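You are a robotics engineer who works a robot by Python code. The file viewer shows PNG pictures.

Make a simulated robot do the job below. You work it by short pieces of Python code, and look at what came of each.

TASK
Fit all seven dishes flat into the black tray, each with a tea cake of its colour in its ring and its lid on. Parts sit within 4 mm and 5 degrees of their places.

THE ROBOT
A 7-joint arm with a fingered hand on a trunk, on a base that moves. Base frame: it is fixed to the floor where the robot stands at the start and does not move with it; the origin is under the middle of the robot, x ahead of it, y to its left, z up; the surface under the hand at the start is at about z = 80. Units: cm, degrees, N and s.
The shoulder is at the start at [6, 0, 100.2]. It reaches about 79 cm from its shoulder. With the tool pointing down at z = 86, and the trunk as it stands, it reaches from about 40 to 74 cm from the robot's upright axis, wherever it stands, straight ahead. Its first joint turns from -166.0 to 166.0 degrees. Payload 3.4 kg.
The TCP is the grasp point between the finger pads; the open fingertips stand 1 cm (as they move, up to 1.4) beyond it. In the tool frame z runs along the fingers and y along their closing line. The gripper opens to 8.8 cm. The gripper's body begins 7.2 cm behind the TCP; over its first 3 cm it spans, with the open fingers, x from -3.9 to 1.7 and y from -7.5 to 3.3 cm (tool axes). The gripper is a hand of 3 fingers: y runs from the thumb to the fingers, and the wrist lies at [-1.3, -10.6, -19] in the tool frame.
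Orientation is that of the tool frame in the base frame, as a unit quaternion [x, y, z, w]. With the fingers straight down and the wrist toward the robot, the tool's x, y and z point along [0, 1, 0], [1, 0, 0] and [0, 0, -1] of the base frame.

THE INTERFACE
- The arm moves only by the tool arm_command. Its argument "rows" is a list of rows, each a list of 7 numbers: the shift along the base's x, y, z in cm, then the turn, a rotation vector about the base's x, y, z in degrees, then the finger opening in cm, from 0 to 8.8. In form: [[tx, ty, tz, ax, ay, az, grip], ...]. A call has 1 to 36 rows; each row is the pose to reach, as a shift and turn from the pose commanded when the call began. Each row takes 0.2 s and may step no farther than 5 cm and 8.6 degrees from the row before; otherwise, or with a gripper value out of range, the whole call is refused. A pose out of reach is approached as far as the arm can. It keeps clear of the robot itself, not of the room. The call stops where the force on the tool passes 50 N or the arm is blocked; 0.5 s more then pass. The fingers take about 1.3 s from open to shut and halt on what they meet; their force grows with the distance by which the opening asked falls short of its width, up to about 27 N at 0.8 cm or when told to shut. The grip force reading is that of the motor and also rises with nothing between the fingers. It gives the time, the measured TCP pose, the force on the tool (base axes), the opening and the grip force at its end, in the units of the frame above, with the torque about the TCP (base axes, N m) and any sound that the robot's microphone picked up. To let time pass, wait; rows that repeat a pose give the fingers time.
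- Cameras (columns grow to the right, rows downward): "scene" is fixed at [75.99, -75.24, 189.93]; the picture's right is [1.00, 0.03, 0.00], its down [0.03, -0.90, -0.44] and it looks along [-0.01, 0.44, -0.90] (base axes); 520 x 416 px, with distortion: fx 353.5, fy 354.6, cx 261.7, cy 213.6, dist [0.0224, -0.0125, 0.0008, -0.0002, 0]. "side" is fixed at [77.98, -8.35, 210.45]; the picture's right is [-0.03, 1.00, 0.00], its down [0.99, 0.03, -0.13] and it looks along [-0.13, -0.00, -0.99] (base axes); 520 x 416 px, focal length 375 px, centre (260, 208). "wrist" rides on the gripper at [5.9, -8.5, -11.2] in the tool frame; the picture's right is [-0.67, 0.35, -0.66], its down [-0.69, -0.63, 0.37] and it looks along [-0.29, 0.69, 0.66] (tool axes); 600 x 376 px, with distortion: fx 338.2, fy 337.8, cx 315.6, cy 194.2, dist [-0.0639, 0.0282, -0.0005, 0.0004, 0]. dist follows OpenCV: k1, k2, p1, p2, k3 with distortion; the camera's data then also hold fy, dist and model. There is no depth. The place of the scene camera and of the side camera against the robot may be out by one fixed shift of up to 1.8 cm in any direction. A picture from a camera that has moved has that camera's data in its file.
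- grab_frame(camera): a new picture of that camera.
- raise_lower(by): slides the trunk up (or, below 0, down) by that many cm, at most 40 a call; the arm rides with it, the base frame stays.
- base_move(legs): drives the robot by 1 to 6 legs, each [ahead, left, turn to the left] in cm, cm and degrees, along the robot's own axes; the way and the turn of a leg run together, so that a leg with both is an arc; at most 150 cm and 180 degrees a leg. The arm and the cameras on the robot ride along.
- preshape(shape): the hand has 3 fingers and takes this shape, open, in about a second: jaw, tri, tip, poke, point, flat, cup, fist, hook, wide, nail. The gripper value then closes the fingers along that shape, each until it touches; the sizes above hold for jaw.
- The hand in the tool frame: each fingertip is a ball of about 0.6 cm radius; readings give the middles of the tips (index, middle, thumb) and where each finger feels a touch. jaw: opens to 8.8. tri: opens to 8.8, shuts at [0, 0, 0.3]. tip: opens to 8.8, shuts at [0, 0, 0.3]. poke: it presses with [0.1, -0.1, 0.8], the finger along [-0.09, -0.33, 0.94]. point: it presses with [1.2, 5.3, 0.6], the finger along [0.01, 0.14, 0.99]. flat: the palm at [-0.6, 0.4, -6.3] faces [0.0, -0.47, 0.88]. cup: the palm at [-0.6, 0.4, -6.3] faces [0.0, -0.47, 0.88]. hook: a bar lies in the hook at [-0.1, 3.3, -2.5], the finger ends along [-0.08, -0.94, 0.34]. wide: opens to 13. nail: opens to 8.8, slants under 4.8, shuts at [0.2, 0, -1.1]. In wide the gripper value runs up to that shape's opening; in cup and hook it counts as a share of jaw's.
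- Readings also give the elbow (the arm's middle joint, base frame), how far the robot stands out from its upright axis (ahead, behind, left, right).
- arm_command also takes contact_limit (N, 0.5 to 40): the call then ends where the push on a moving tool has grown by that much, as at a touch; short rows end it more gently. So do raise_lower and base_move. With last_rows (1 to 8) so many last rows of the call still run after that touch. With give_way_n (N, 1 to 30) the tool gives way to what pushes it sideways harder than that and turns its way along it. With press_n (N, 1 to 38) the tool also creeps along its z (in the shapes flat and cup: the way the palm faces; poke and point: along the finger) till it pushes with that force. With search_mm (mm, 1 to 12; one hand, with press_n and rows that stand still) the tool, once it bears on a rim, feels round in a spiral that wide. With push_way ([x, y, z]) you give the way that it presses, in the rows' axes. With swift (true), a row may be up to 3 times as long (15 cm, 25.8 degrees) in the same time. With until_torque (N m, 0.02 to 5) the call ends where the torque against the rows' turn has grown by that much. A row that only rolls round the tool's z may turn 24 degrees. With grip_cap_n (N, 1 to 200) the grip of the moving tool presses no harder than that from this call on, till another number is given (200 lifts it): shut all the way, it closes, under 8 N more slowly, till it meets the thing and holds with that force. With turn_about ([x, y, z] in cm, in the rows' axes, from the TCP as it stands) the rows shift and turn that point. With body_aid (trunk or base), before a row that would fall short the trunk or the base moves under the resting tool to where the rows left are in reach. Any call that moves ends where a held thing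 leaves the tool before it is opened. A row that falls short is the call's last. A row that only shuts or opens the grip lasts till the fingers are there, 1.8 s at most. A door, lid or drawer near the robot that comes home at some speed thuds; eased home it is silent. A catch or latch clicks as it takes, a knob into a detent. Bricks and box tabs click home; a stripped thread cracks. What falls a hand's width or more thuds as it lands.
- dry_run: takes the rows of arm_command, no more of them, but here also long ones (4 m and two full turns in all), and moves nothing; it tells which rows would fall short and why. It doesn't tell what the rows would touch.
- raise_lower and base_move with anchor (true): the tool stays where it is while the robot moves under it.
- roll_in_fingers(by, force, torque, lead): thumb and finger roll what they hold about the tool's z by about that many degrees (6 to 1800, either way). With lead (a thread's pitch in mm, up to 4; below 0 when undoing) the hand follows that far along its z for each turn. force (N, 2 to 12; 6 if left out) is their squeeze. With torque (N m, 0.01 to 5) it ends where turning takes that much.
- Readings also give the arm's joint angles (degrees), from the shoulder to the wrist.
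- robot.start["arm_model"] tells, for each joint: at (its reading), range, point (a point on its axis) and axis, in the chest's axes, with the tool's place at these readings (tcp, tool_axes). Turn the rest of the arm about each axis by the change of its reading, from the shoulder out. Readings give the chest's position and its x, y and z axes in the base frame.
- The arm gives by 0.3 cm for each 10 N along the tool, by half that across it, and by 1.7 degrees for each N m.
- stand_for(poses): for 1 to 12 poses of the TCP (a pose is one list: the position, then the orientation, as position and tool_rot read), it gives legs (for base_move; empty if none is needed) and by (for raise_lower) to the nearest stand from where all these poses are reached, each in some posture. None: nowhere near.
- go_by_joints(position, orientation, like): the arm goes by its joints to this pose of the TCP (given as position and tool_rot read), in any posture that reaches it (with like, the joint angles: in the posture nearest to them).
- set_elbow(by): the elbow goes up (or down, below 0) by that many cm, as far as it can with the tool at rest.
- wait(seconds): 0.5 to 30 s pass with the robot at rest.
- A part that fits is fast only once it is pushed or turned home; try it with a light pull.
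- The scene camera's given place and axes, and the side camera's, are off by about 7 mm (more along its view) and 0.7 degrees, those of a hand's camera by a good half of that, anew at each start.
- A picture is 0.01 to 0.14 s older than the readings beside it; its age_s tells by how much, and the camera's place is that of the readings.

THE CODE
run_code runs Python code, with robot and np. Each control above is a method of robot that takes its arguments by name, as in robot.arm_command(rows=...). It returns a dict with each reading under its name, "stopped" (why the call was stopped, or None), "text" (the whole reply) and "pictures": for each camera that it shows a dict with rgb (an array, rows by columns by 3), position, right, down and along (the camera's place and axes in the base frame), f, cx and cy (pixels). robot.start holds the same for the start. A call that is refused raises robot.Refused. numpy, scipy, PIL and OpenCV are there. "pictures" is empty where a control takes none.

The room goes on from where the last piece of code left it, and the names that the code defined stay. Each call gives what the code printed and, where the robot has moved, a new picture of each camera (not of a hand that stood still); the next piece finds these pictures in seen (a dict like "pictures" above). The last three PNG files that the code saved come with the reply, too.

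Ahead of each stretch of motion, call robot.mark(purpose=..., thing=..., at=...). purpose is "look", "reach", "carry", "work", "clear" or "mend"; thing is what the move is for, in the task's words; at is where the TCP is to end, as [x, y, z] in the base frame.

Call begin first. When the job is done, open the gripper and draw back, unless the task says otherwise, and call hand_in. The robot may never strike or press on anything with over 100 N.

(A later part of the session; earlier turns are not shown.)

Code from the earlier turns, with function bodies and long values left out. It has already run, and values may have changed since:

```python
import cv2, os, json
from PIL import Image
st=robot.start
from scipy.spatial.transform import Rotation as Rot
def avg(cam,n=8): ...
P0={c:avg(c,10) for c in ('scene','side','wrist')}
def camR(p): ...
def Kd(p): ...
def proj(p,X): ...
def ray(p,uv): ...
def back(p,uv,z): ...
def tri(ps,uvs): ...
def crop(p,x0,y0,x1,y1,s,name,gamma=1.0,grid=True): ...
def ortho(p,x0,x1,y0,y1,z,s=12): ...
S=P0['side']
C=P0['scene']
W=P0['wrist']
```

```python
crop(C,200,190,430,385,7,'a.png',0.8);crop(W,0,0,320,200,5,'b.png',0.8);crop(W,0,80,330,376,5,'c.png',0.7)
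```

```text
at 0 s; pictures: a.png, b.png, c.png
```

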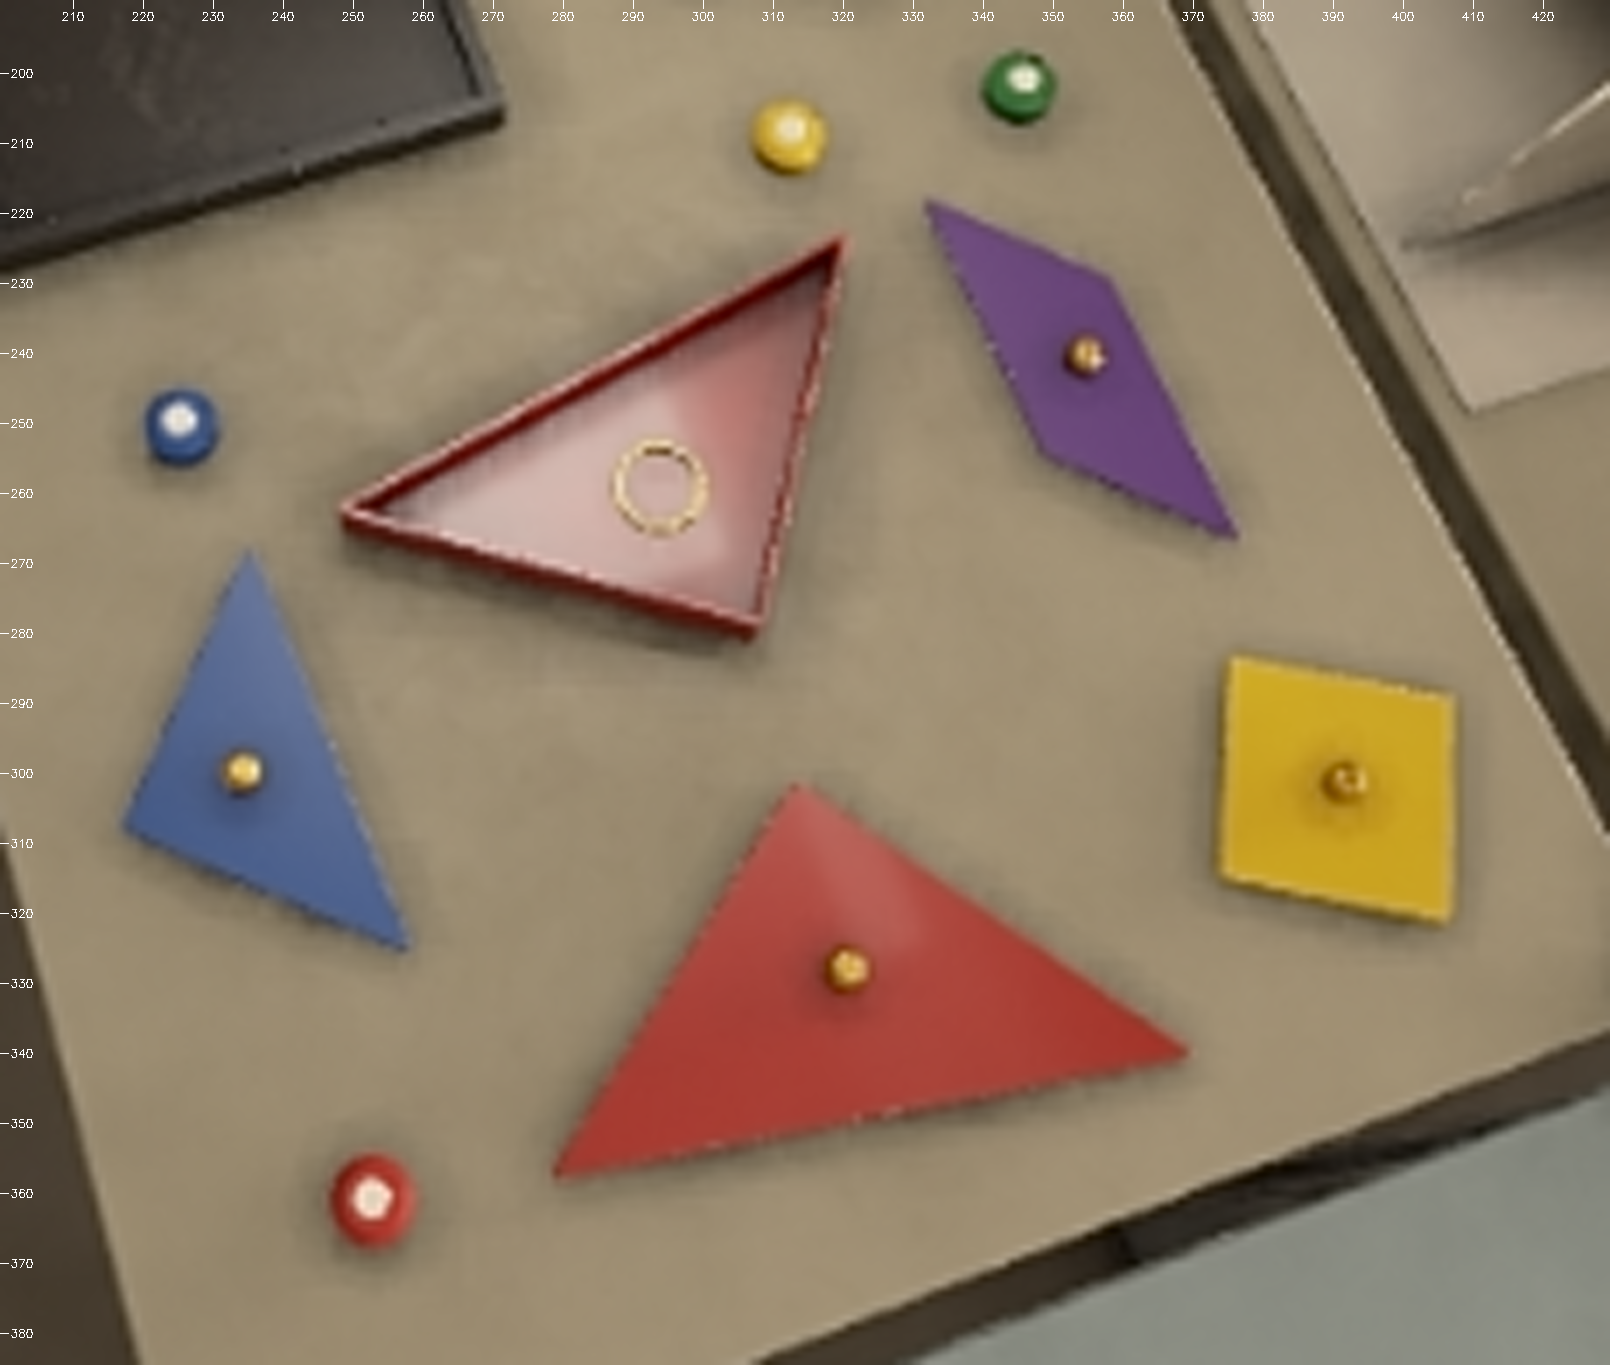

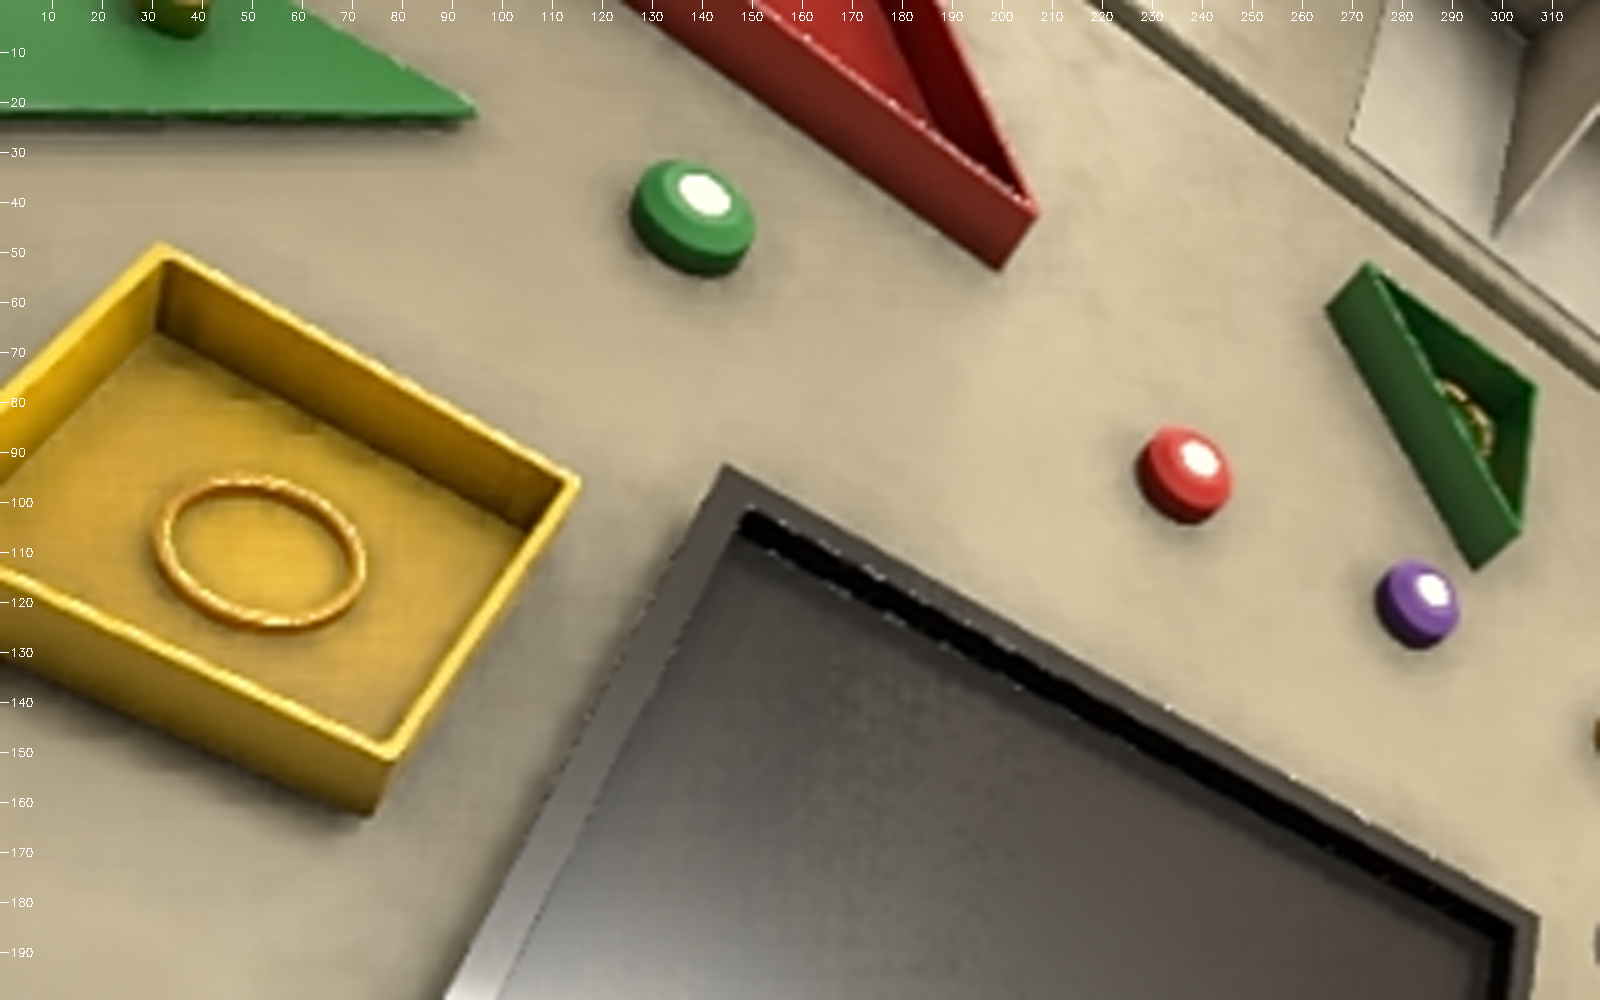

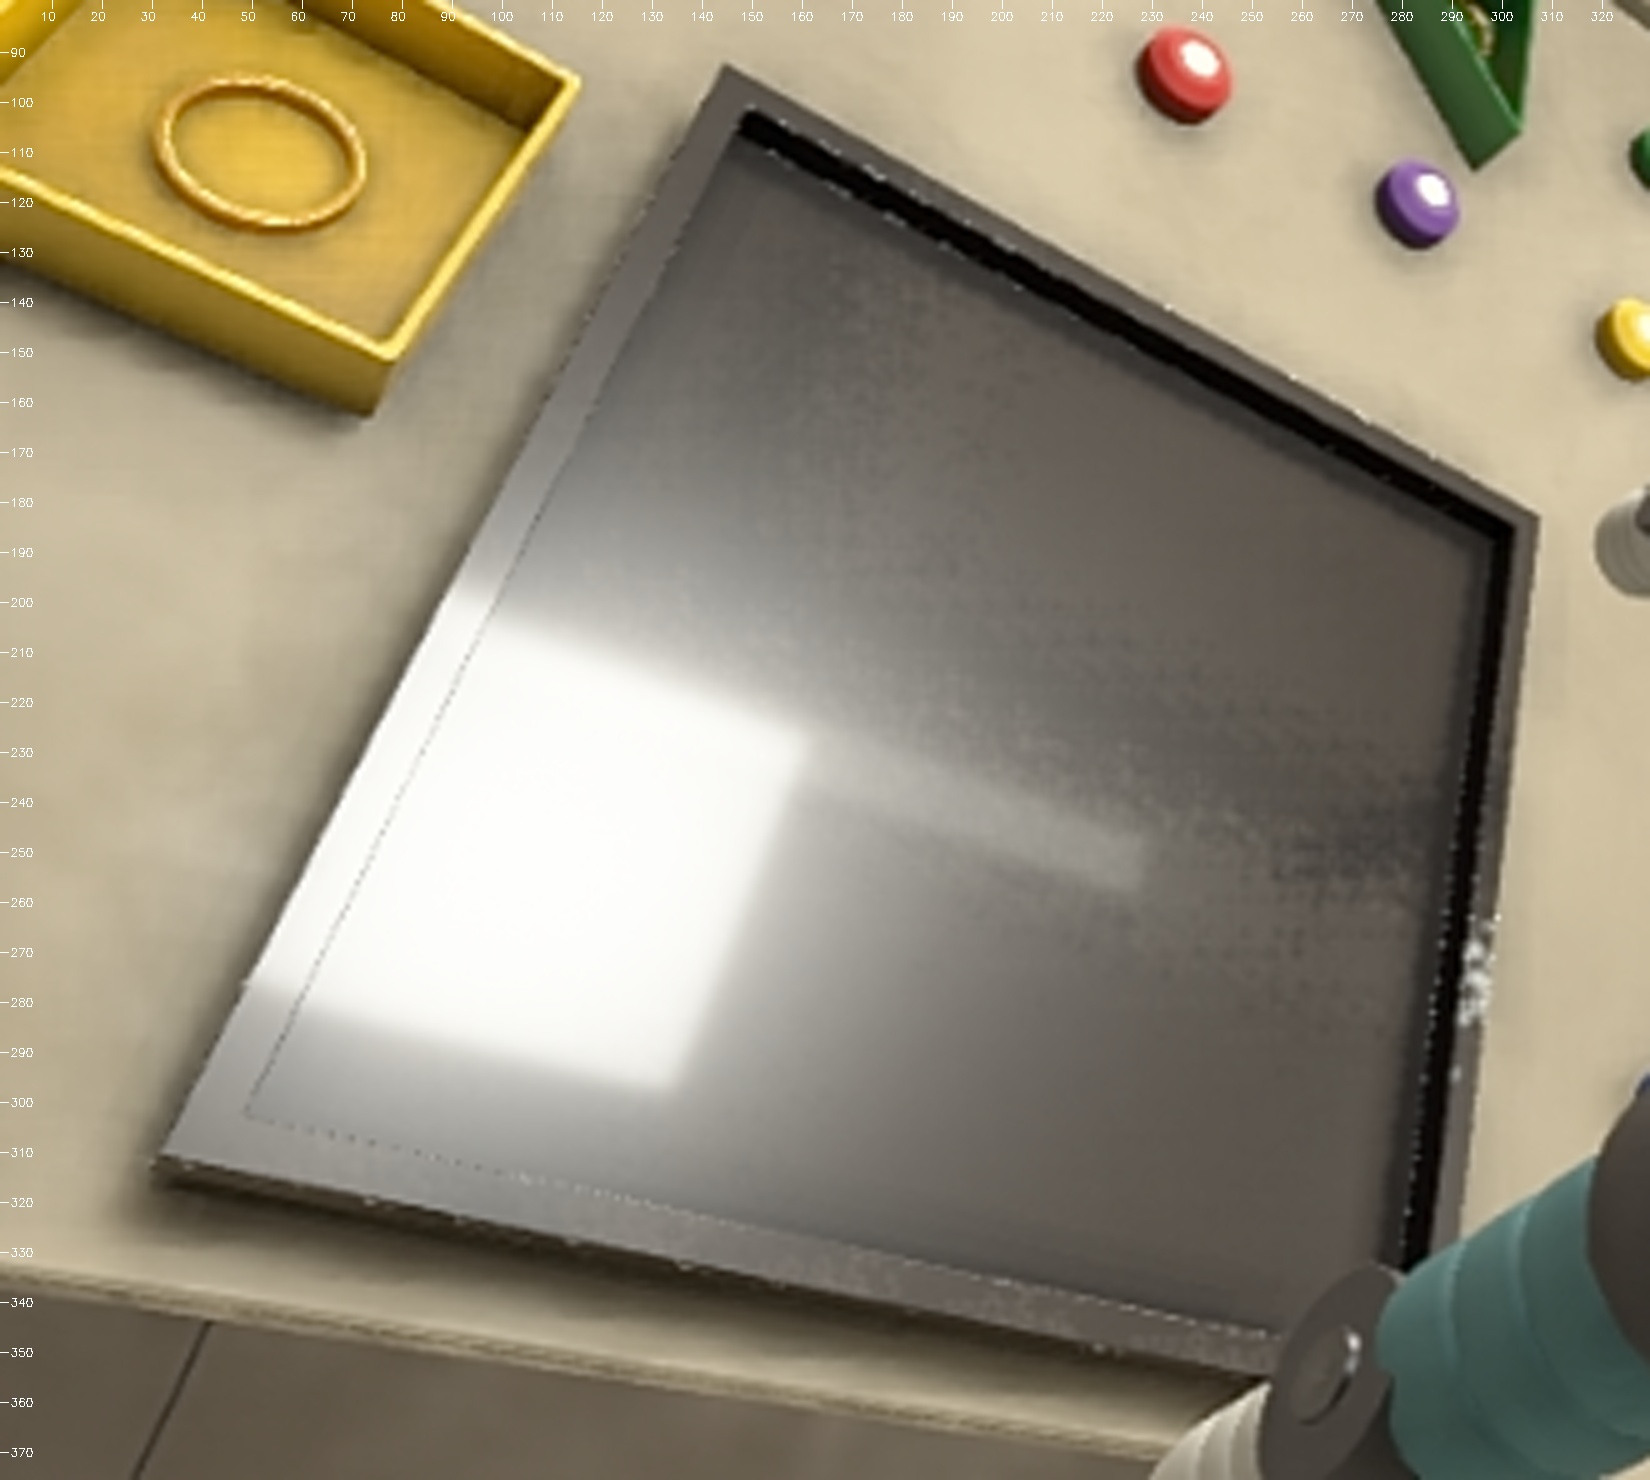

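```python
def px(x0,y0,s): return lambda X,Y:np.array([x0+X/s-.5,y0+Y/s-.5])
sa=px(280,100,7);sb=px(60,190,6);cc=px(140,35,7);ca=px(200,190,7);wb=px(0,0,5);wc=px(0,80,5)
s3=px(0,0,3)
obs={
 'cG1':dict(S=sa(310,1035),C=cc(886,614),W=wb(705,195)),
 'cR1':dict(S=sb(1312,482),C=cc(1030,855),W=wb(1199,459)),
 'cP':dict(S=sb(1142,560),C=cc(1120,1016),W=wb(1433,590)),
 'cY':dict(S=sb(944,635),C=ca(791,129)),
 'cG2':dict(S=sb(995,848),C=ca(1024,79),W=s3(1006,332)),
 'cB':dict(S=sb(687,123),C=ca(179,420)),
 'cR2':dict(S=sb(109,288),C=ca(372,1197),W=s3(1343,1033)),
 'Y0':dict(S=sa(135,598),C=cc(442,577)),
 'Y1':dict(S=sa(329,543),C=cc(623,533)),
 'Y2':dict(S=sa(392,738),C=cc(660,672),W=wb(582,482)),
 'Y3':dict(S=sa(197,797),C=cc(478,714),W=wb(392,760)),
}
cams=dict(S=S,C=C,W=W)
# corner correspondence by rough back projection
for k in ['cG1','cR1','cP','cY','cG2','cB','cR2']:
    o=obs[k]; print(k,*tri([cams[c] for c in o],list(o.values())))
sidepts={
 'G1':[sa(139,260),sa(402,283),sa(258,410)],
 'B':[sa(935,85),sa(1072,430),sa(820,313)],
 'P':[sa(797,383),sa(735,550),sa(468,658),sa(543,483)],
 'Y':[sa(135,598),sa(329,543),sa(392,738),sa(197,797)],
 'R1':[sa(185,1226),sa(737,1080),sa(548,1438)],
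 'R2':[sb(602,248),sb(842,675),sb(500,585)],
 'G2':[sb(1117,652),sb(1338,755),sb(1180,826)],
 'lG1':[sa(425,256),sa(668,194),sa(582,350)],
 'lG2':[sa(502,735),sa(411,982),sa(583,905)],
 'lR1':[sa(657,706),sa(982,1167),sa(1037,783)],
 'lB':[sb(285,313),sb(593,183),sb(384,95)],
 'lR2':[sb(126,416),sb(192,905),sb(402,611)],
 'lP':[sb(890,749),sb(818,906),sb(583,994),sb(662,833)],
 'lY':[sb(315,939),sb(489,973),sb(449,1159),sb(274,1123)],
 'T':[s3(581,515),s3(823,433),s3(911,672),s3(663,761)],
 'table':[s3(133,660),s3(1231,281),s3(1443,803),s3(290,1218)],
}
for k,v in sidepts.items():
    z=80.6 if k[0]=='l' else 81.5 if k=='T' else 80 if k=='table' else 82.8
    X=back(S,v,z); print(k,np.round(X[:,:2],1).tolist(),np.round(np.linalg.norm(X-np.roll(X,-1,0),axis=1),2))
print(back(S,[s3(790,255),s3(1030,260)],85))
print(tri([S,C],[s3(788,255),s3(307,492)]),tri([S,C],[s3(1031,258),s3(355,308)]))
```

```text
cG1 [74.19884259 13.67752166 82.8283272 ] [array([1.57, 0.06]), array([-1.63,  3.85]), array([ 1.42, -7.88])]
cR1 [82.15463173 -1.59990814 82.86357734] [array([ 1.5 , -0.13]), array([-1.5 ,  3.39]), array([ 1.6 , -5.58])]
cP [ 86.73716062 -10.98381395  82.86934911] [array([ 1.45, -0.2 ]), array([-1.39,  3.07]), array([ 1.48, -4.49])]
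cY [ 91.05572744 -22.02964369  85.4348939 ] [array([-0.02,  0.17]), array([-0.17, -0.01])]
cG2 [102.58010625 -18.51901385  82.47651603] [array([ 1.46, -0.27]), array([-1.11,  2.83]), array([ 1.28, -3.21])]
cB [ 63.43188771 -37.63083563  85.93528633] [array([ 0.  , -0.16]), array([0.17, 0.01])]
cR2 [ 73.27482566 -69.55717329  83.12979885] [array([ 2.43, -0.91]), array([-0.08,  2.52]), array([ 1.56, -1.53])]
G1 [[35.7, 4.1], [36.5, 17.4], [43.2, 10.2]] [13.25  9.85  9.7 ]
B [[25.2, 44.3], [42.9, 50.8], [37.3, 38.3]] [18.89 13.68 13.54]
P [[41.0, 37.1], [49.6, 33.9], [55.4, 20.7], [46.5, 24.4]] [ 9.18 14.45  9.68 13.84]
Y [[53.0, 4.3], [49.9, 13.8], [59.6, 17.0], [62.8, 7.5]] [10.05 10.17 10.06 10.32]
R1 [[83.5, 7.3], [75.7, 33.8], [92.9, 24.6]] [27.66 19.46 19.75]
R2 [[70.4, -42.7], [93.6, -27.9], [89.4, -47.2]] [27.57 19.77 19.45]
G2 [[91.9, -12.7], [97.0, -0.3], [101.1, -8.9]] [13.43  9.51  9.99]
lG1 [[34.3, 19.0], [30.6, 31.4], [39.0, 27.0]] [12.99  9.49  9.29]
lG2 [[58.9, 22.9], [71.4, 18.5], [67.3, 27.0]] [13.24  9.43  9.29]
lR1 [[57.2, 30.7], [79.5, 46.4], [60.4, 49.6]] [27.3  19.29 19.19]
lB [[74.6, -61.3], [66.5, -44.1], [61.8, -56.6]] [19.01 13.39 13.65]
lR2 [[80.8, -69.9], [107.6, -63.7], [91.2, -53.3]] [27.5  19.43 19.62]
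lP [[97.9, -25.3], [106.5, -28.9], [111.6, -41.6], [102.8, -37.8]] [ 9.34 13.75  9.56 13.46]
lY [[109.2, -56.7], [110.7, -46.9], [120.5, -48.4], [119.0, -58.1]] [9.91 9.97 9.89 9.9 ]
T [[49.0, -32.8], [38.2, -4.7], [66.2, 6.2], [77.3, -21.9]] [30.07 30.06 30.15 30.3 ]
table [[67.6, -84.3], [17.0, 44.4], [79.1, 67.6], [128.3, -60.6]] [138.33  66.28 137.22  65.11]
[[17.83668564 -9.31780782 85.        ]
 [17.53364487 18.87325614 85.        ]]
(array([19.89826694, -9.51435374, 89.35543477]), [array([-0.01, -0.09]), array([0.1 , 0.02])]) (array([19.16444981, 18.18834599, 88.67968774]), [array([0.  , 0.28]), array([-0.27, -0.06])])
at 0 s; pictures: none, as the robot has not moved
```

```python
from scipy.ndimage import map_coordinates, gaussian_filter1d
from scipy.spatial import ConvexHull
s2=np.sqrt(2)
def R2(a):
    a=np.radians(a); return np.array([[np.cos(a),-np.sin(a)],[np.sin(a),np.cos(a)]])
# local shapes, counter-clockwise. triangle: origin at incentre, apex along +x
def tri_v(r): h=r*(1+s2); return np.array([[r*s2,0],[-r,h],[-r,-h]])
def sq_v(h): return np.array([[h,h],[-h,h],[-h,-h],[h,-h]])
CH=1
def par_v(w1,w2):
    # long sides at y=+-w1, short sides at distance w2
    v=np.array([[w1+w2*s2,w1],[w1-w2*s2,w1],[-w1-w2*s2,-w1],[-w1+w2*s2,-w1]])
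    if CH<0: v=(v*[-1,1])[::-1]
    return v
KIND=dict(R1='L',R2='L',B='M',G1='S',G2='S',Y='Q',P='P')
def verts(kind,a,g):
    if kind=='L': return tri_v(a*(s2-1)/2-g)
    if kind=='M': return tri_v(a/s2*(s2-1)/2-g)
    if kind=='S': return tri_v(a/2*(s2-1)/2-g)
    if kind=='Q': return sq_v(a/(4*s2)-g)
    if kind=='P': return par_v(a/8-g,a/(4*s2)-g)
def fitpose(V,X):
    best=None
    for Xo in (X,X[::-1]):
        for k in range(len(V)):
            Y=np.roll(Xo,k,0); a=V-V.mean(0); b=Y-Y.mean(0)
            th=np.degrees(np.arctan2((a[:,0]*b[:,1]-a[:,1]*b[:,0]).sum(),(a*b).sum()))
            t=Y.mean(0)-R2(th)@V.mean(0); e=np.abs(V@R2(th).T+t-Y).max()
            if best is None or e<best[0]-1e-6: best=(e,np.array([t[0],t[1],th]))
    return best
for CH in (1,-1):
    print(CH,fitpose(verts('P',28.4,.2),back(S,sidepts['P'],82.8)[:,:2]),fitpose(verts('P',28.4,.2),back(S,sidepts['lP'],80.6)[:,:2]))
# point bundle for first calibration
T0=np.array(robot.start['position']);Q0=Rot.from_quat(robot.start['tool_rot']).as_matrix()
print((W['position']-T0)@Q0, camR(W)@Q0)
crop(S,225,100,275,150,20,'a.png',0.8);crop(C,110,85,175,135,20,'b.png',0.8)
tips=np.array(robot.start['fingertips'])@Q0.T+T0
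print(tips,proj(S,tips),proj(C,tips),proj(W,tips))
```

```text
1 (np.float64(0.364240618968779), array([ 48.12501844,  29.06173069, 113.68938074])) (np.float64(0.08685229793587013), array([104.70058018, -33.39247567, 111.8383731 ]))
-1 (np.float64(3.026117534245145), array([ 48.12501844,  29.06173069, -21.33391044])) (np.float64(2.809395588577207), array([104.70058018, -33.39247567, -23.13538566]))
[  5.78  -8.55 -11.11] [[-0.67016981  0.34713107 -0.65602778]
 [-0.68501711 -0.62952275  0.36667788]
 [-0.28569913  0.6951267   0.65967786]]
[[ 46.34 -12.   112.67]
 [ 46.53 -13.41 112.59]
 [ 36.45 -12.54 112.8 ]] [[250.3056399  137.79911205]
 [245.06442861 138.40815432]
 [249.62010646 102.50403314]] [[161.29778765 125.92103633]
 [161.27243167 130.23258752]
 [124.822497   126.16484077]] [[329.2215217  181.95354213]
 [345.94039599 197.98381451]
 [250.66648398 363.98793011]]
at 0 s; pictures: a.png, b.png
```

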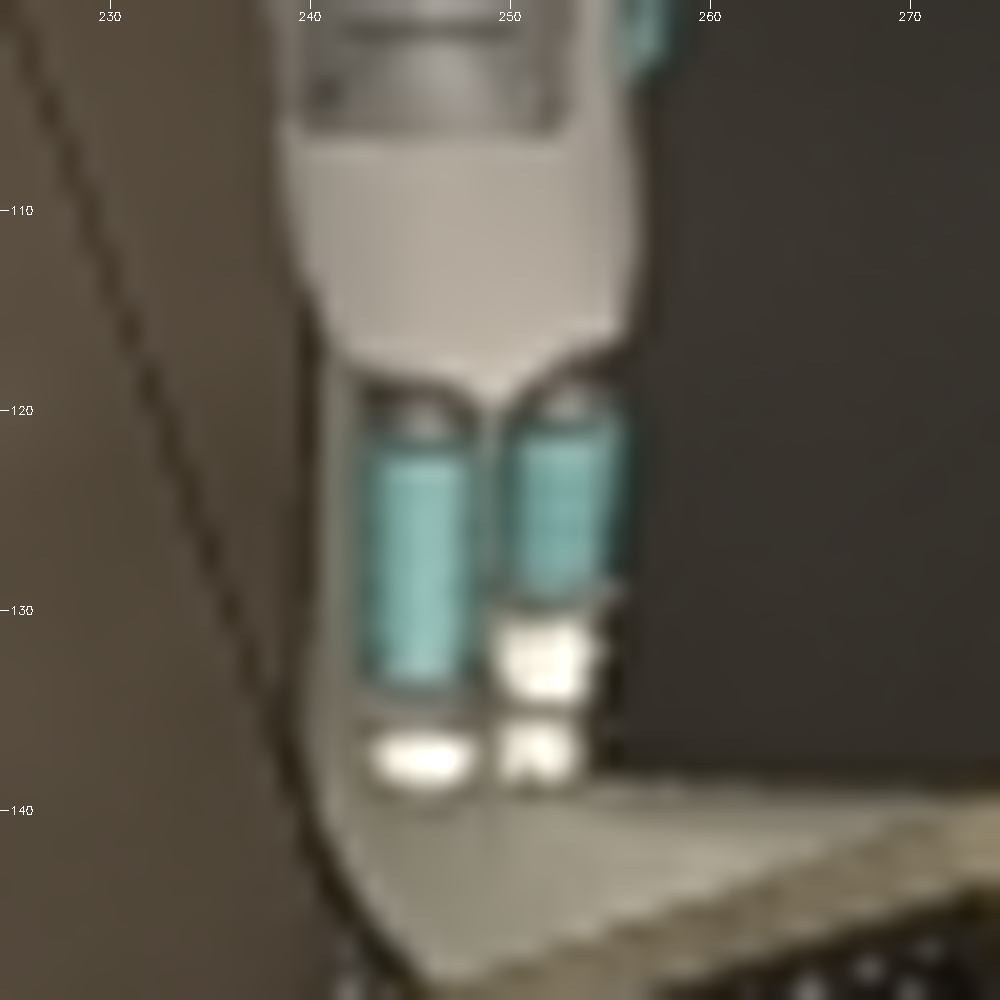

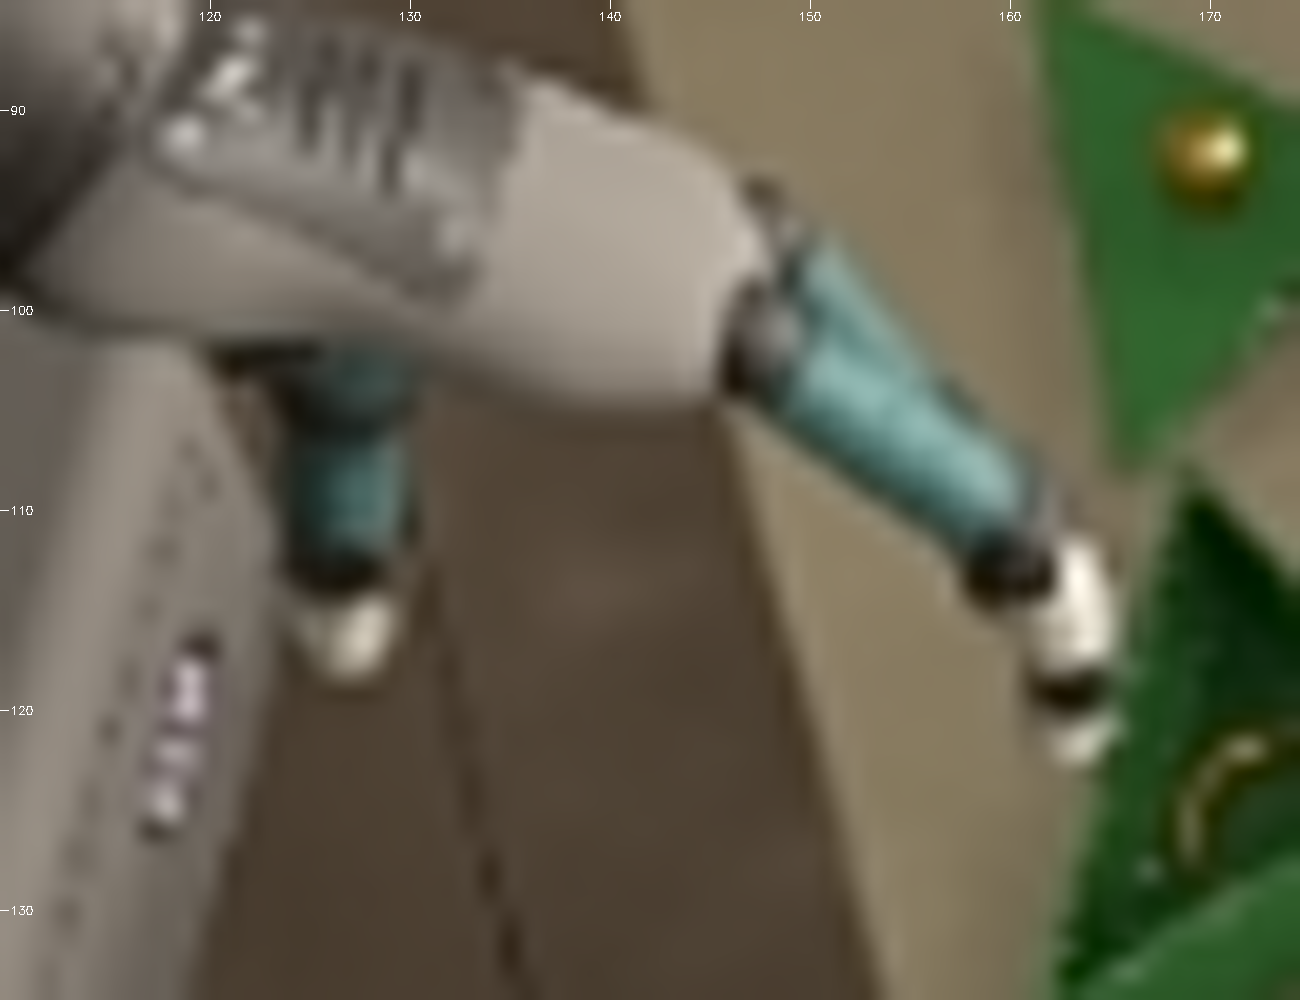

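```python
CH=1
lib=r'''
PAR={};PRI={}
def setp(k,v,sd=None,mean=None):
    PAR[k]=np.atleast_1d(np.array(v,float)).copy()
    if sd is not None: PRI[k]=(PAR[k].copy() if mean is None else np.atleast_1d(np.array(mean,float)),np.ones(len(PAR[k]))*np.array(sd,float))
VIEWS={}
def addview(name,p,cam):
    q=dict(p); q['cam']=cam; q['R0']=camR(p); q['name']=name; VIEWS[name]=q
    if cam=='wrist': setp('v_'+name,np.zeros(6),[.04]*3+[.04]*3)
    return q
def campose(name,P=None):
    P=P or PAR; v=VIEWS[name]; d=P['cam_'+v['cam']]
    if v['cam']=='wrist':
        d=d+P.get('v_'+name,0)
        return v['position']+v['R0'].T@d[:3], Rot.from_rotvec(np.radians(d[3:])).as_matrix()@v['R0']
    return v['position']+d[:3]+P['shift'], Rot.from_rotvec(np.radians(d[3:])).as_matrix()@v['R0']
def cv(name):
    pos,R=campose(name); q=dict(VIEWS[name]); q.update(position=pos,right=R[0],down=R[1],along=R[2]); return q
def undist(v,uv):
    K,d=Kd(v); return cv2.undistortPointsIter(np.array(uv,float).reshape(-1,1,2),K,d,None,None,(3,50,1e-10)).reshape(-1,2)
def okind(o):
    b=o.split('@')[0]
    if b=='T': return 'T',None
    if b[0]=='l': return 'lid',KIND[b[1:]]
    if b[0]=='c': return 'cake',None
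    return 'dish',KIND[b]
def local(o,P):
    """rings of model points in the part's own frame, z from its underside"""
    t,k=okind(o); a=P['a'][0]
    def ring(V,z): return np.c_[V,np.full(len(V),z)]
    if t=='dish':
        g=P['g'][0]; H=P['H'][0]
        return dict(top=ring(verts(k,a,g),H),bot=ring(verts(k,a,g),0),itop=ring(verts(k,a,g+P['tw'][0]),H),c=np.array([[0,0,P['hring'][0]]]))
    if t=='lid':
        g=P['gl'][0]
        return dict(top=ring(verts(k,a,g),P['hl'][0]),bot=ring(verts(k,a,g),P['hl'][0]-P['tl'][0]),c=np.array([[0,0,P['hknob'][0]]]))
    if t=='T':
        return dict(top=ring(sq_v(P['To'][0]),P['Th'][0]),bot=ring(sq_v(P['To'][0]),0),itop=ring(sq_v(P['Ti'][0]),P['Th'][0]),ibot=ring(sq_v(P['Ti'][0]),P['Tf'][0]))
    if t=='cake': return dict(c=np.array([[0,0,P['hc'][0]]]))
def opose(o,P=None):
    P=P or PAR; q=P[o]
    if len(q)==6: return q[:3].copy(), Rot.from_euler('z',q[5],degrees=True).as_matrix()@Rot.from_rotvec(np.radians([q[3],q[4],0])).as_matrix()
    z=P['zt'][0]+(P['Tf'][0] if o.endswith('@t') or '@t' in o else 0)
    R=np.eye(3)
    if len(q)>2: R[:2,:2]=R2(q[2])
    return np.array([q[0],q[1],z]),R
def world(o,P=None):
    P=P or PAR; t,R=opose(o,P); return {k:v@R.T+t for k,v in local(o,P).items()}
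OBS=[]   # dict(view,obj,kind,A,B,n,w)
def addpt(view,obj,A,uv,w=1.):
    OBS.append(dict(view=view,obj=obj,kind='pt',A=A,n=undist(VIEWS[view],[uv]),w=w))
def resid1(ob,cam,Wd):
    pos,R=cam; f=VIEWS[ob['view']]['f']
    if ob['kind']=='fix':
        c=R@(ob['A']-pos); return (c[:2]/c[2]-ob['n'][0])*f*ob['w']
    A=R@(Wd[ob['A'][0]][ob['A'][1]]-pos)
    if ob['kind']=='pt': return (A[:2]/A[2]-ob['n'][0])*f*ob['w']
    B=R@(Wd[ob['B'][0]][ob['B'][1]]-pos)
    l=np.array([A[1]*B[2]-A[2]*B[1],A[2]*B[0]-A[0]*B[2],A[0]*B[1]-A[1]*B[0]]); l/=np.hypot(l[0],l[1])
    return (ob['n']@l[:2]+l[2])*f*ob['w']
def resid(P,obs):
    cs={};ws={};out=[]
    for ob in obs:
        v=ob['view'];o=ob['obj']
        if v not in cs: cs[v]=campose(v,P)
        if o is not None and o not in ws: ws[o]=world(o,P)
        out.append(resid1(ob,cs[v],ws.get(o)))
    return out
def solve(free,obs=None,it=6,sig=.25,verbose=True):
    obs=OBS if obs is None else obs
    free=[k for k in free if k in PAR]
    idx={};n=0
    for k in free: idx[k]=slice(n,n+len(PAR[k])); n+=len(PAR[k])
    def dep(k):
        if k.startswith('v_'): return [i for i,ob in enumerate(obs) if ob['view']==k[2:]]
        if k.startswith('cam_'): return [i for i,ob in enumerate(obs) if VIEWS[ob['view']]['cam']==k[4:]]
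        d=[i for i,ob in enumerate(obs) if ob['obj']==k]
        return d if (d or k not in GLOB) else list(range(len(obs)))
    deps={k:dep(k) for k in free}
    for _ in range(it):
        r0=resid(PAR,obs); off=np.r_[0,np.cumsum([len(r) for r in r0])]; r=np.concatenate(r0)/sig
        J=np.zeros((len(r),n))
        for k in free:
            sub=[obs[i] for i in deps[k]]
            for j in range(len(PAR[k])):
                PAR[k][j]+=1e-4; r1=resid(PAR,sub); PAR[k][j]-=1e-4
                for i,x in zip(deps[k],r1): J[off[i]:off[i+1],idx[k].start+j]=(x-r0[i])/1e-4/sig
        w=1/(1+(r/2.)**2) if _>0 else 1/np.sqrt(1+(r/2.)**2)
        A=J.T@(J*w[:,None])+1e-6*np.eye(n); b=-J.T@(r*w)
        for k in free:
            if k in PRI:
                m,sd=PRI[k]; A[idx[k],idx[k]]+=np.diag(1/sd**2); b[idx[k]]-=(PAR[k]-m)/sd**2
        d=np.linalg.solve(A,b)
        for k in free: PAR[k]+=d[idx[k]]
        if np.abs(d).max()<2e-3: break
    sd=np.sqrt(np.diag(np.linalg.inv(A))); r=np.concatenate(resid(PAR,obs))
    if verbose: print('n',len(r),'median|r|',np.median(np.abs(r)).round(3),'rms',np.sqrt((r**2).mean()).round(3))
    return {k:sd[idx[k]] for k in free}
GLOB=['shift','zt','a','g','H','tw','hring','gl','hl','tl','hknob','To','Ti','Th','Tf','hc']
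def show(keys,sd=None):
    for k in keys: print(k,np.round(PAR[k],2),'' if not sd or k not in sd else '+-'+str(np.round(sd[k],2)))
'''
exec(lib)
setp('cam_side',np.zeros(6),[.7,.7,1.2,.7,.7,.7]);setp('cam_scene',np.zeros(6),[.7,.9,1.2,.7,.7,.7]);setp('cam_wrist',np.zeros(6),[.4]*3+[.4]*3);setp('shift',np.zeros(3),1.0)
for k,v,sd in [('zt',80,1),('a',28,2),('g',.15,.3),('H',2.8,1),('tw',.3,.1),('hring',.5,.3),('gl',.2,.3),('hl',.7,.5),('tl',.3,.1),('hknob',2,1),('To',15,1),('Ti',14.1,1),('Th',1.5,1),('Tf',.4,.3),('hc',1.6,1)]: setp(k,v,sd)
addview('S0',S,'side');addview('C0',C,'scene');addview('W0',W,'wrist')
vn=dict(S='S0',C='C0',W='W0')
for k,v in sidepts.items():
    if k=='table': continue
    z=80.6 if k[0]=='l' else 81.5 if k=='T' else 82.8
    X=back(S,v,z)[:,:2]; V=sq_v(15) if k=='T' else verts(okind(k)[1],28.4,.2)
    e,q=fitpose(V,X); setp(k,q)
    Xw=V@R2(q[2]).T+q[:2]
    for x,uv in zip(X,v): addpt('S0',k,('top',int(np.argmin(np.linalg.norm(Xw-x,axis=1)))),uv,.5)
for k in ['cG1','cR1','cP','cY','cG2','cB','cR2']:
    setp(k,back(S,obs[k]['S'],81.6)[0,:2])
    for c,uv in obs[k].items(): addpt(vn[c],k,('c',0),uv,1 if c!='W' else .6)
def addnear(view,k,ringn,uv,w,shift=(0,0)):
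    q=proj(cv(view),world(k)[ringn])+shift; i=int(np.argmin(np.linalg.norm(q-uv,axis=1))); addpt(view,k,(ringn,i),uv,w)
for k,uvs in dict(Y=[cc(442,577),cc(623,533),cc(660,672),cc(478,714)],R1=[cc(926,316),cc(1226,453),cc(1060,700)],R2=[ca(338,512),ca(848,232),ca(762,629)],
    lR1=[cc(686,139),cc(995,194),cc(606,378)],lR2=[ca(797,782),ca(1192,1052),ca(552,1177)],lB=[ca(249,546),ca(120,826),ca(412,950)],lY=[ca(1229,654),ca(1458,696),ca(1452,921),ca(1219,876)],
    B=[cc(88,147),cc(402,82),cc(283,236)],T=[cc(182,852),cc(738,705),cc(925,1195),cc(320,1368)]).items():
    for uv in uvs: addnear('C0',k,'top',uv,.5,(0,-7))
for k,rn,uv in [('Y','top',wb(160,240)),('Y','top',wb(582,482)),('Y','top',wb(392,760)),('Y','bot',wb(370,817)),('T','top',wb(724,462)),('T','top',wb(1540,916)),('T','top',wc(158,1154)),
   ('T','itop',wb(746,505)),('T','itop',wb(1516,928)),('T','itop',wc(245,1114)),('R1','top',wb(1041,211)),('R1','bot',wb(1000,273)),('G2','top',wb(1369,260)),('G2','top',wb(1523,531)),('G2','top',wb(1537,386)),('G2','bot',wb(1325,307)),('G2','bot',wb(1476,572))]:
    q=proj(cv('W0'),world(k)[rn]); addnear('W0',k,rn,uv,.4)
for v,i,uv,w in [('C0',2,(126.6,116.3),.3),('C0',1,(163.3,120.7),.3),('S0',0,(251.3,136.8),.3),('S0',1,(245.7,137.2),.3)]:
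    OBS.append(dict(view=v,obj=None,kind='fix',A=tips[i],n=undist(VIEWS[v],[uv]),w=w))
sd=solve(list(PAR),it=12)
show(list(PAR),sd)
for ob,r in zip(OBS,resid(PAR,OBS)):
    if np.abs(r).max()>.6: print(ob['view'],ob['obj'],ob['A'],np.round(r/ob['w'],2))
```

```text
n 240 median|r| 0.092 rms 0.183
cam_side [ 0.24  0.12 -0.05 -0.06  0.04  0.31] +-[0.54 0.54 0.77 0.23 0.18 0.29]
cam_scene [-0.21 -0.37  0.02  0.84 -0.06  1.14] +-[0.54 0.65 0.71 0.15 0.2  0.27]
cam_wrist [-0.23 -0.34  0.36  0.1  -0.29 -0.11] +-[0.28 0.2  0.19 0.22 0.18 0.21]
shift [ 0.06 -0.21 -0.02] +-[0.56 0.56 0.79]
zt [80.09] +-[0.44]
a [28.56] +-[0.34]
g [0.21] +-[0.04]
H [3.07] +-[0.1]
tw [0.3] +-[0.1]
hring [0.5] +-[0.3]
gl [0.23] +-[0.04]
hl [0.64] +-[0.18]
tl [0.3] +-[0.1]
hknob [2.] +-[1.]
To [15.06] +-[0.14]
Ti [14.09] +-[0.13]
Th [2.41] +-[0.14]
Tf [0.4] +-[0.3]
hc [1.74] +-[0.11]
v_W0 [-0. -0.  0.  0. -0. -0.] +-[0.04 0.04 0.04 0.04 0.04 0.04]
G1 [39.1  10.16 -3.32] +-[0.25 0.29 1.03]
B [ 35.52  43.28 -69.87] +-[0.35 0.57 0.64]
P [ 48.19  28.67 114.02] +-[0.28 0.44 0.7 ]
Y [ 56.24  10.29 -71.33] +-[0.22 0.28 0.38]
R1 [85.05 22.15 17.01] +-[0.44 0.42 0.42]
R2 [ 85.44 -40.36 -57.3 ] +-[0.42 0.36 0.44]
G2 [ 97.36  -7.5  -21.89] +-[0.51 0.32 0.68]
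lG1 [35.13 25.57 16.59] +-[0.31 0.43 1.03]
lG2 [66.03 23.09 70.77] +-[0.32 0.41 0.97]
lR1 [ 64.95  42.9  125.62] +-[0.38 0.58 0.47]
lB [  67.4   -54.44 -154.5 ] +-[0.34 0.41 0.52]
lR2 [ 93.37 -61.2  103.16] +-[0.52 0.52 0.4 ]
lP [104.96 -33.3  112.14] +-[0.57 0.4  0.64]
lY [115.19 -52.32 -98.07] +-[0.68 0.53 0.58]
T [ 58.04 -13.49 -68.73] +-[0.21 0.18 0.3 ]
cG1 [74.19 13.13] +-[0.34 0.33]
cR1 [82.36 -2.1 ] +-[0.38 0.28]
cP [ 87.08 -11.51] +-[0.41 0.27]
cY [ 91.58 -22.4 ] +-[0.45 0.3 ]
cG2 [102.99 -19.02] +-[0.55 0.35]
cB [ 63.29 -38.75] +-[0.27 0.29]
cR2 [ 74.09 -71.03] +-[0.42 0.56]
S0 Y ('top', 0) [ 0.   -1.54]
at 0 s; pictures: none, as the robot has not moved
```

```python
lib2=r'''
COL=dict(R=(170,35,30),B=(35,70,150),G=(40,110,45),Y=(200,155,20),P=(95,50,125))
def ocol(o):
    b=o.split('@')[0]; b=b[1:] if b[0] in 'lc' else b
    return np.array(COL[b[0]],float)
def sample(im,uv):
    return np.stack([map_coordinates(im[...,c],[uv[...,1],uv[...,0]],order=1,mode='nearest') for c in range(3)],-1)
def iscol(c,o):
    """hue test, c: (...,3)"""
    hsv=cv2.cvtColor((np.clip(c,0,255)/255).astype(np.float32).reshape(-1,1,3),cv2.COLOR_RGB2HSV).reshape(c.shape)
    b=o.split('@')[0]; b=(b[1:] if b[0] in 'lc' else b)[0]
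    h0,dh,s0=dict(R=(2,16,.4),B=(220,22,.3),G=(118,32,.3),Y=(44,12,.58),P=(277,28,.25))[b]
    return (np.abs((hsv[...,0]-h0+180)%360-180)<dh)&(hsv[...,1]>s0)
def edge_meas(view,A3,B3,out_ref,mode,o,R=2.5,step=3.,margin=3.,pol=1):
    p=cv(view); im=VIEWS[view]['rgb']; h,w=im.shape[:2]
    Rm=camR(p)
    ts=np.linspace(0,1,400); X=A3+(B3-A3)*ts[:,None]; c=(X-p['position'])@Rm.T
    ok=(c[:,2]>3)&(np.hypot(c[:,0],c[:,1])<1.25*c[:,2])
    if ok.sum()<5: return np.zeros((0,2))
    uv=proj(p,X[ok]); s=np.r_[0,np.cumsum(np.linalg.norm(np.diff(uv,axis=0),axis=1))]
    if s[-1]<2*margin+1: return np.zeros((0,2))
    n=int(min(24,max(2,(s[-1]-2*margin)/step+1))); ss=np.linspace(margin,s[-1]-margin,n)
    q=np.c_[np.interp(ss,s,uv[:,0]),np.interp(ss,s,uv[:,1])]
    q2=np.c_[np.interp(ss+.5,s,uv[:,0]),np.interp(ss+.5,s,uv[:,1])]; t=q2-q; t/=np.linalg.norm(t,axis=1)[:,None]
    nn=np.c_[t[:,1],-t[:,0]]
    if np.mean(((q-out_ref)*nn).sum(1))<0: nn=-nn
    d=np.arange(-R-2,R+2.01,.25); res=[]
    for qi,ti,ni in zip(q,t,nn):
        g=qi+d[:,None,None]*ni+np.arange(-1.5,1.6,.75)[None,:,None]*ti
        if g[...,0].min()<0 or g[...,1].min()<0 or g[...,0].max()>w-1 or g[...,1].max()>h-1: continue
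        pr=sample(im,g).mean(1)
        if mode=='col':
            bg=np.array([1,.91,.72]) if VIEWS[view]['cam']!='wrist' else np.array([1,.92,.76]); bg/=np.linalg.norm(bg)
            oc=ocol(o); wv=oc-bg*(oc@bg); wv/=np.linalg.norm(wv); f=pr@wv
        else: f=-pol*pr.mean(1)
        gr=-gaussian_filter1d(f,1.5,order=1)*4
        m=np.abs(d)<=R; i=np.argmax(np.where(m,gr,-1e9))
        if gr[i]<(3 if mode=='col' else 5) or gr[i]<gr[i-1] or gr[i]<gr[i+1]: continue
        lo=i;hi=i
        while lo>0 and gr[lo-1]>.4*gr[i] and i-lo<7: lo-=1
        while hi<len(d)-1 and gr[hi+1]>.4*gr[i] and hi-i<7: hi+=1
        ww=gr[lo:hi+1]-.4*gr[i]; e=(ww*d[lo:hi+1]).sum()/ww.sum()
        if mode=='col':
            ci=pr[max(0,i-6)]; co=pr[min(len(d)-1,i+8)]
            if not iscol(ci[None],o)[0] or iscol(co[None],o)[0]: continue
        res.append(qi+e*ni)
    return np.array(res).reshape(-1,2)
def sil_edges(view,o,Wd=None):
    Wd=Wd or world(o); pos=campose(view)[0]; top,bot=Wd['top'],Wd['bot']; n=len(top); E=[]; front=[]
    up=top[0]-bot[0]
    for i in range(n):
        j=(i+1)%n; nrm=np.cross(top[j]-top[i],up); fr=nrm@(pos-top[i])>0; front.append(fr)
        E.append((('bot',i),('bot',j)) if fr else (('top',i),('top',j)))
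    for i in range(n):
        if front[i]!=front[i-1]: E.append((('top',i),('bot',i)))
    return E,front
def clear_obs(view=None,o=None,kind=None):
    OBS[:]=[b for b in OBS if not((view is None or b['view']==view) and (o is None or b['obj']==o) and (kind is None or b['kind']==kind))]
def meas_obj(view,o,R=2.5,w=.5,store=True,only=None):
    Wd=world(o); E,front=sil_edges(view,o,Wd); p=cv(view); out=[]
    cen=(Wd['top'].mean(0)+Wd['bot'].mean(0))/2
    mode='lum' if o.startswith('T') else 'col'
    for A,B in E:
        if only and not only(A,B): continue
        a,b=Wd[A[0]][A[1]],Wd[B[0]][B[1]]; m=(a+b)/2; ref=m+(cen-m)*.3
        if (camR(p)@(ref-p['position']))[2]<3: continue
        uv=edge_meas(view,a,b,proj(p,ref)[0],mode,o,R)
        if len(uv)>=2: out.append(dict(view=view,obj=o,kind='edge',A=A,B=B,uv=uv,n=undist(VIEWS[view],uv),w=w))
    if store: clear_obs(view,o,'edge'); OBS.extend(out)
    return out
def blob(view,o,rad,kind='white'):
    """centre of a cake's white spot"""
    p=cv(view); X=world(o)['c'][0]; c=camR(p)@(X-p['position'])
    if c[2]<3 or np.hypot(c[0],c[1])>1.1*c[2]: return None
    uv=proj(p,X)[0]; im=VIEWS[view]['rgb']; r=rad*p['f']/c[2]
    for _ in range(3):
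        x0,x1,y0,y1=int(uv[0]-r),int(uv[0]+r)+2,int(uv[1]-r),int(uv[1]+r)+2
        if x0<0 or y0<0 or x1>im.shape[1] or y1>im.shape[0]: return None
        sub=im[y0:y1,x0:x1]; Y,Xg=np.mgrid[y0:y1,x0:x1]; f=sub.min(2); m=np.hypot(Xg-uv[0],Y-uv[1])<r
        hi=np.percentile(f[m],97)
        if hi<150: return None
        lo=.8*hi; ww=np.clip((f-lo)/(.12*hi),0,1)*m
        uv=np.array([(ww*Xg).sum(),(ww*Y).sum()])/ww.sum()
    return uv
def overlay(view,objs,box=None,s=3,name='a.png',gamma=.8,pts=True,obs=None):
    v=VIEWS[view]; h,w=v['rgb'].shape[:2]; x0,y0,x1,y1=box or (0,0,w,h)
    x0=max(0,int(x0));y0=max(0,int(y0));x1=min(w,int(x1));y1=min(h,int(y1))
    im=crop(v,x0,y0,x1,y1,s,None,gamma); p=cv(view); Rm=camR(p)
    def T(uv): return np.round(((uv-[x0,y0])+.5)*s*16-8).astype(np.int32)
    def line(a,b,col):
        X=a+(b-a)*np.linspace(0,1,30)[:,None]; c=(X-p['position'])@Rm.T; ok=(c[:,2]>3)&(np.hypot(c[:,0],c[:,1])<1.25*c[:,2])
        if ok.sum()>1: cv2.polylines(im,[T(proj(p,X[ok]))],False,col,1,cv2.LINE_AA,4)
    for o in objs:
        Wd=world(o)
        for k,V in Wd.items():
            if k=='c':
                c=Rm@(V[0]-p['position'])
                if c[2]>3 and np.hypot(c[0],c[1])<1.25*c[2]: cv2.circle(im,tuple(int(x) for x in T(proj(p,V))[0]),32,(255,0,255),-1,cv2.LINE_AA,4)
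            elif k!='bot':
                for i in range(len(V)): line(V[i],V[(i+1)%len(V)],(255,255,255) if k=='top' else (0,255,255))
        if 'bot' in Wd:
            for A,B in sil_edges(view,o,Wd)[0]:
                if B[0]=='bot': line(Wd[A[0]][A[1]],Wd[B[0]][B[1]],(255,255,0))
    if pts:
        for ob in (OBS if obs is None else obs):
            if ob['view']==view and 'uv' in ob:
                for q in T(ob['uv']): cv2.circle(im,tuple(int(x) for x in q),24,(255,0,255),-1,cv2.LINE_AA,4)
    Image.fromarray(im).save(name)
'''
exec(lib2)
DISH=['R1','R2','B','G1','G2','Y','P'];LID=['l'+d for d in DISH];CAKE=['c'+d for d in DISH]
for it in range(3):
    for v in ['S0','C0','W0']:
        for o in DISH+LID+['T']:
            if v=='W0' and o not in('Y','T','R1','G2','lG2'): continue
            meas_obj(v,o,2.5 if it==0 else 1.75)
    OBS[:]=[b for b in OBS if not(b['kind']=='pt' and b['A'][0] in('top','bot'))]
    for v in ['S0','C0','W0']:
        for o in CAKE:
            if v=='W0' and o in('cB',): continue
            uv=blob(v,o,1.1)
            if uv is not None: clear_obs(v,o); addpt(v,o,('c',0),uv,1)
    sd=solve(list(PAR))
show(list(PAR),sd)
overlay('W0',DISH+LID+CAKE+['T'],(0,0,400,376),4,'a.png');overlay('S0',DISH+LID+CAKE+['T'],(180,100,450,340),6,'b.png');overlay('C0',DISH+LID+CAKE+['T'],(140,35,370,240),7,'c.png')
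```

```text
n 1455 median|r| 0.063 rms 0.218
n 1443 median|r| 0.064 rms 0.153
n 1449 median|r| 0.067 rms 0.156
cam_side [ 0.72  0.24 -0.19 -0.52  0.19  0.24] +-[0.49 0.52 0.76 0.14 0.11 0.28]
cam_scene [-0.54 -0.39 -0.16  0.83  0.03  1.12] +-[0.5  0.63 0.69 0.07 0.14 0.26]
cam_wrist [ 0.12 -0.41  0.33  0.24  0.01 -0.03] +-[0.25 0.17 0.18 0.19 0.13 0.19]
shift [ 0.35  0.01 -0.24] +-[0.53 0.54 0.78]
zt [80.11] +-[0.39]
a [28.12] +-[0.27]
g [0.11] +-[0.02]
H [3.14] +-[0.04]
tw [0.3] +-[0.1]
hring [0.5] +-[0.3]
gl [0.13] +-[0.02]
hl [0.74] +-[0.05]
tl [0.19] +-[0.05]
hknob [2.] +-[1.]
To [15.16] +-[0.13]
Ti [14.03] +-[0.12]
Th [2.46] +-[0.06]
Tf [0.4] +-[0.3]
hc [1.79] +-[0.05]
v_W0 [ 0. -0.  0.  0.  0. -0.] +-[0.04 0.04 0.04 0.04 0.04 0.04]
G1 [38.72 10.31 -2.38] +-[0.19 0.27 0.64]
B [ 35.59  43.53 -70.34] +-[0.32 0.53 0.44]
P [ 47.85  28.98 114.4 ] +-[0.26 0.41 0.47]
Y [ 56.12  10.26 -71.34] +-[0.21 0.26 0.33]
R1 [84.89 21.98 17.08] +-[0.42 0.4  0.32]
R2 [ 85.31 -40.39 -57.14] +-[0.4  0.34 0.32]
G2 [ 97.21  -7.6  -23.1 ] +-[0.48 0.3  0.49]
lG1 [34.99 25.54 17.  ] +-[0.25 0.39 0.65]
lG2 [65.85 22.96 70.67] +-[0.29 0.37 0.41]
lR1 [ 64.81  42.6  125.38] +-[0.35 0.53 0.34]
lB [  67.26  -54.38 -154.21] +-[0.32 0.39 0.37]
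lR2 [ 93.03 -61.15 103.07] +-[0.5  0.5  0.31]
lP [104.67 -33.31 112.17] +-[0.55 0.37 0.38]
lY [114.68 -52.24 -98.06] +-[0.65 0.51 0.52]
T [ 57.83 -13.6  -68.92] +-[0.18 0.16 0.29]
cG1 [74.05 13.05] +-[0.32 0.31]
cR1 [82.21 -2.16] +-[0.36 0.26]
cP [ 86.85 -11.54] +-[0.39 0.26]
cY [ 91.35 -22.38] +-[0.43 0.28]
cG2 [102.77 -19.  ] +-[0.53 0.33]
cB [ 63.13 -38.64] +-[0.25 0.28]
cR2 [ 73.93 -70.9 ] +-[0.41 0.54]
at 0 s; pictures: a.png, b.png, c.png
```

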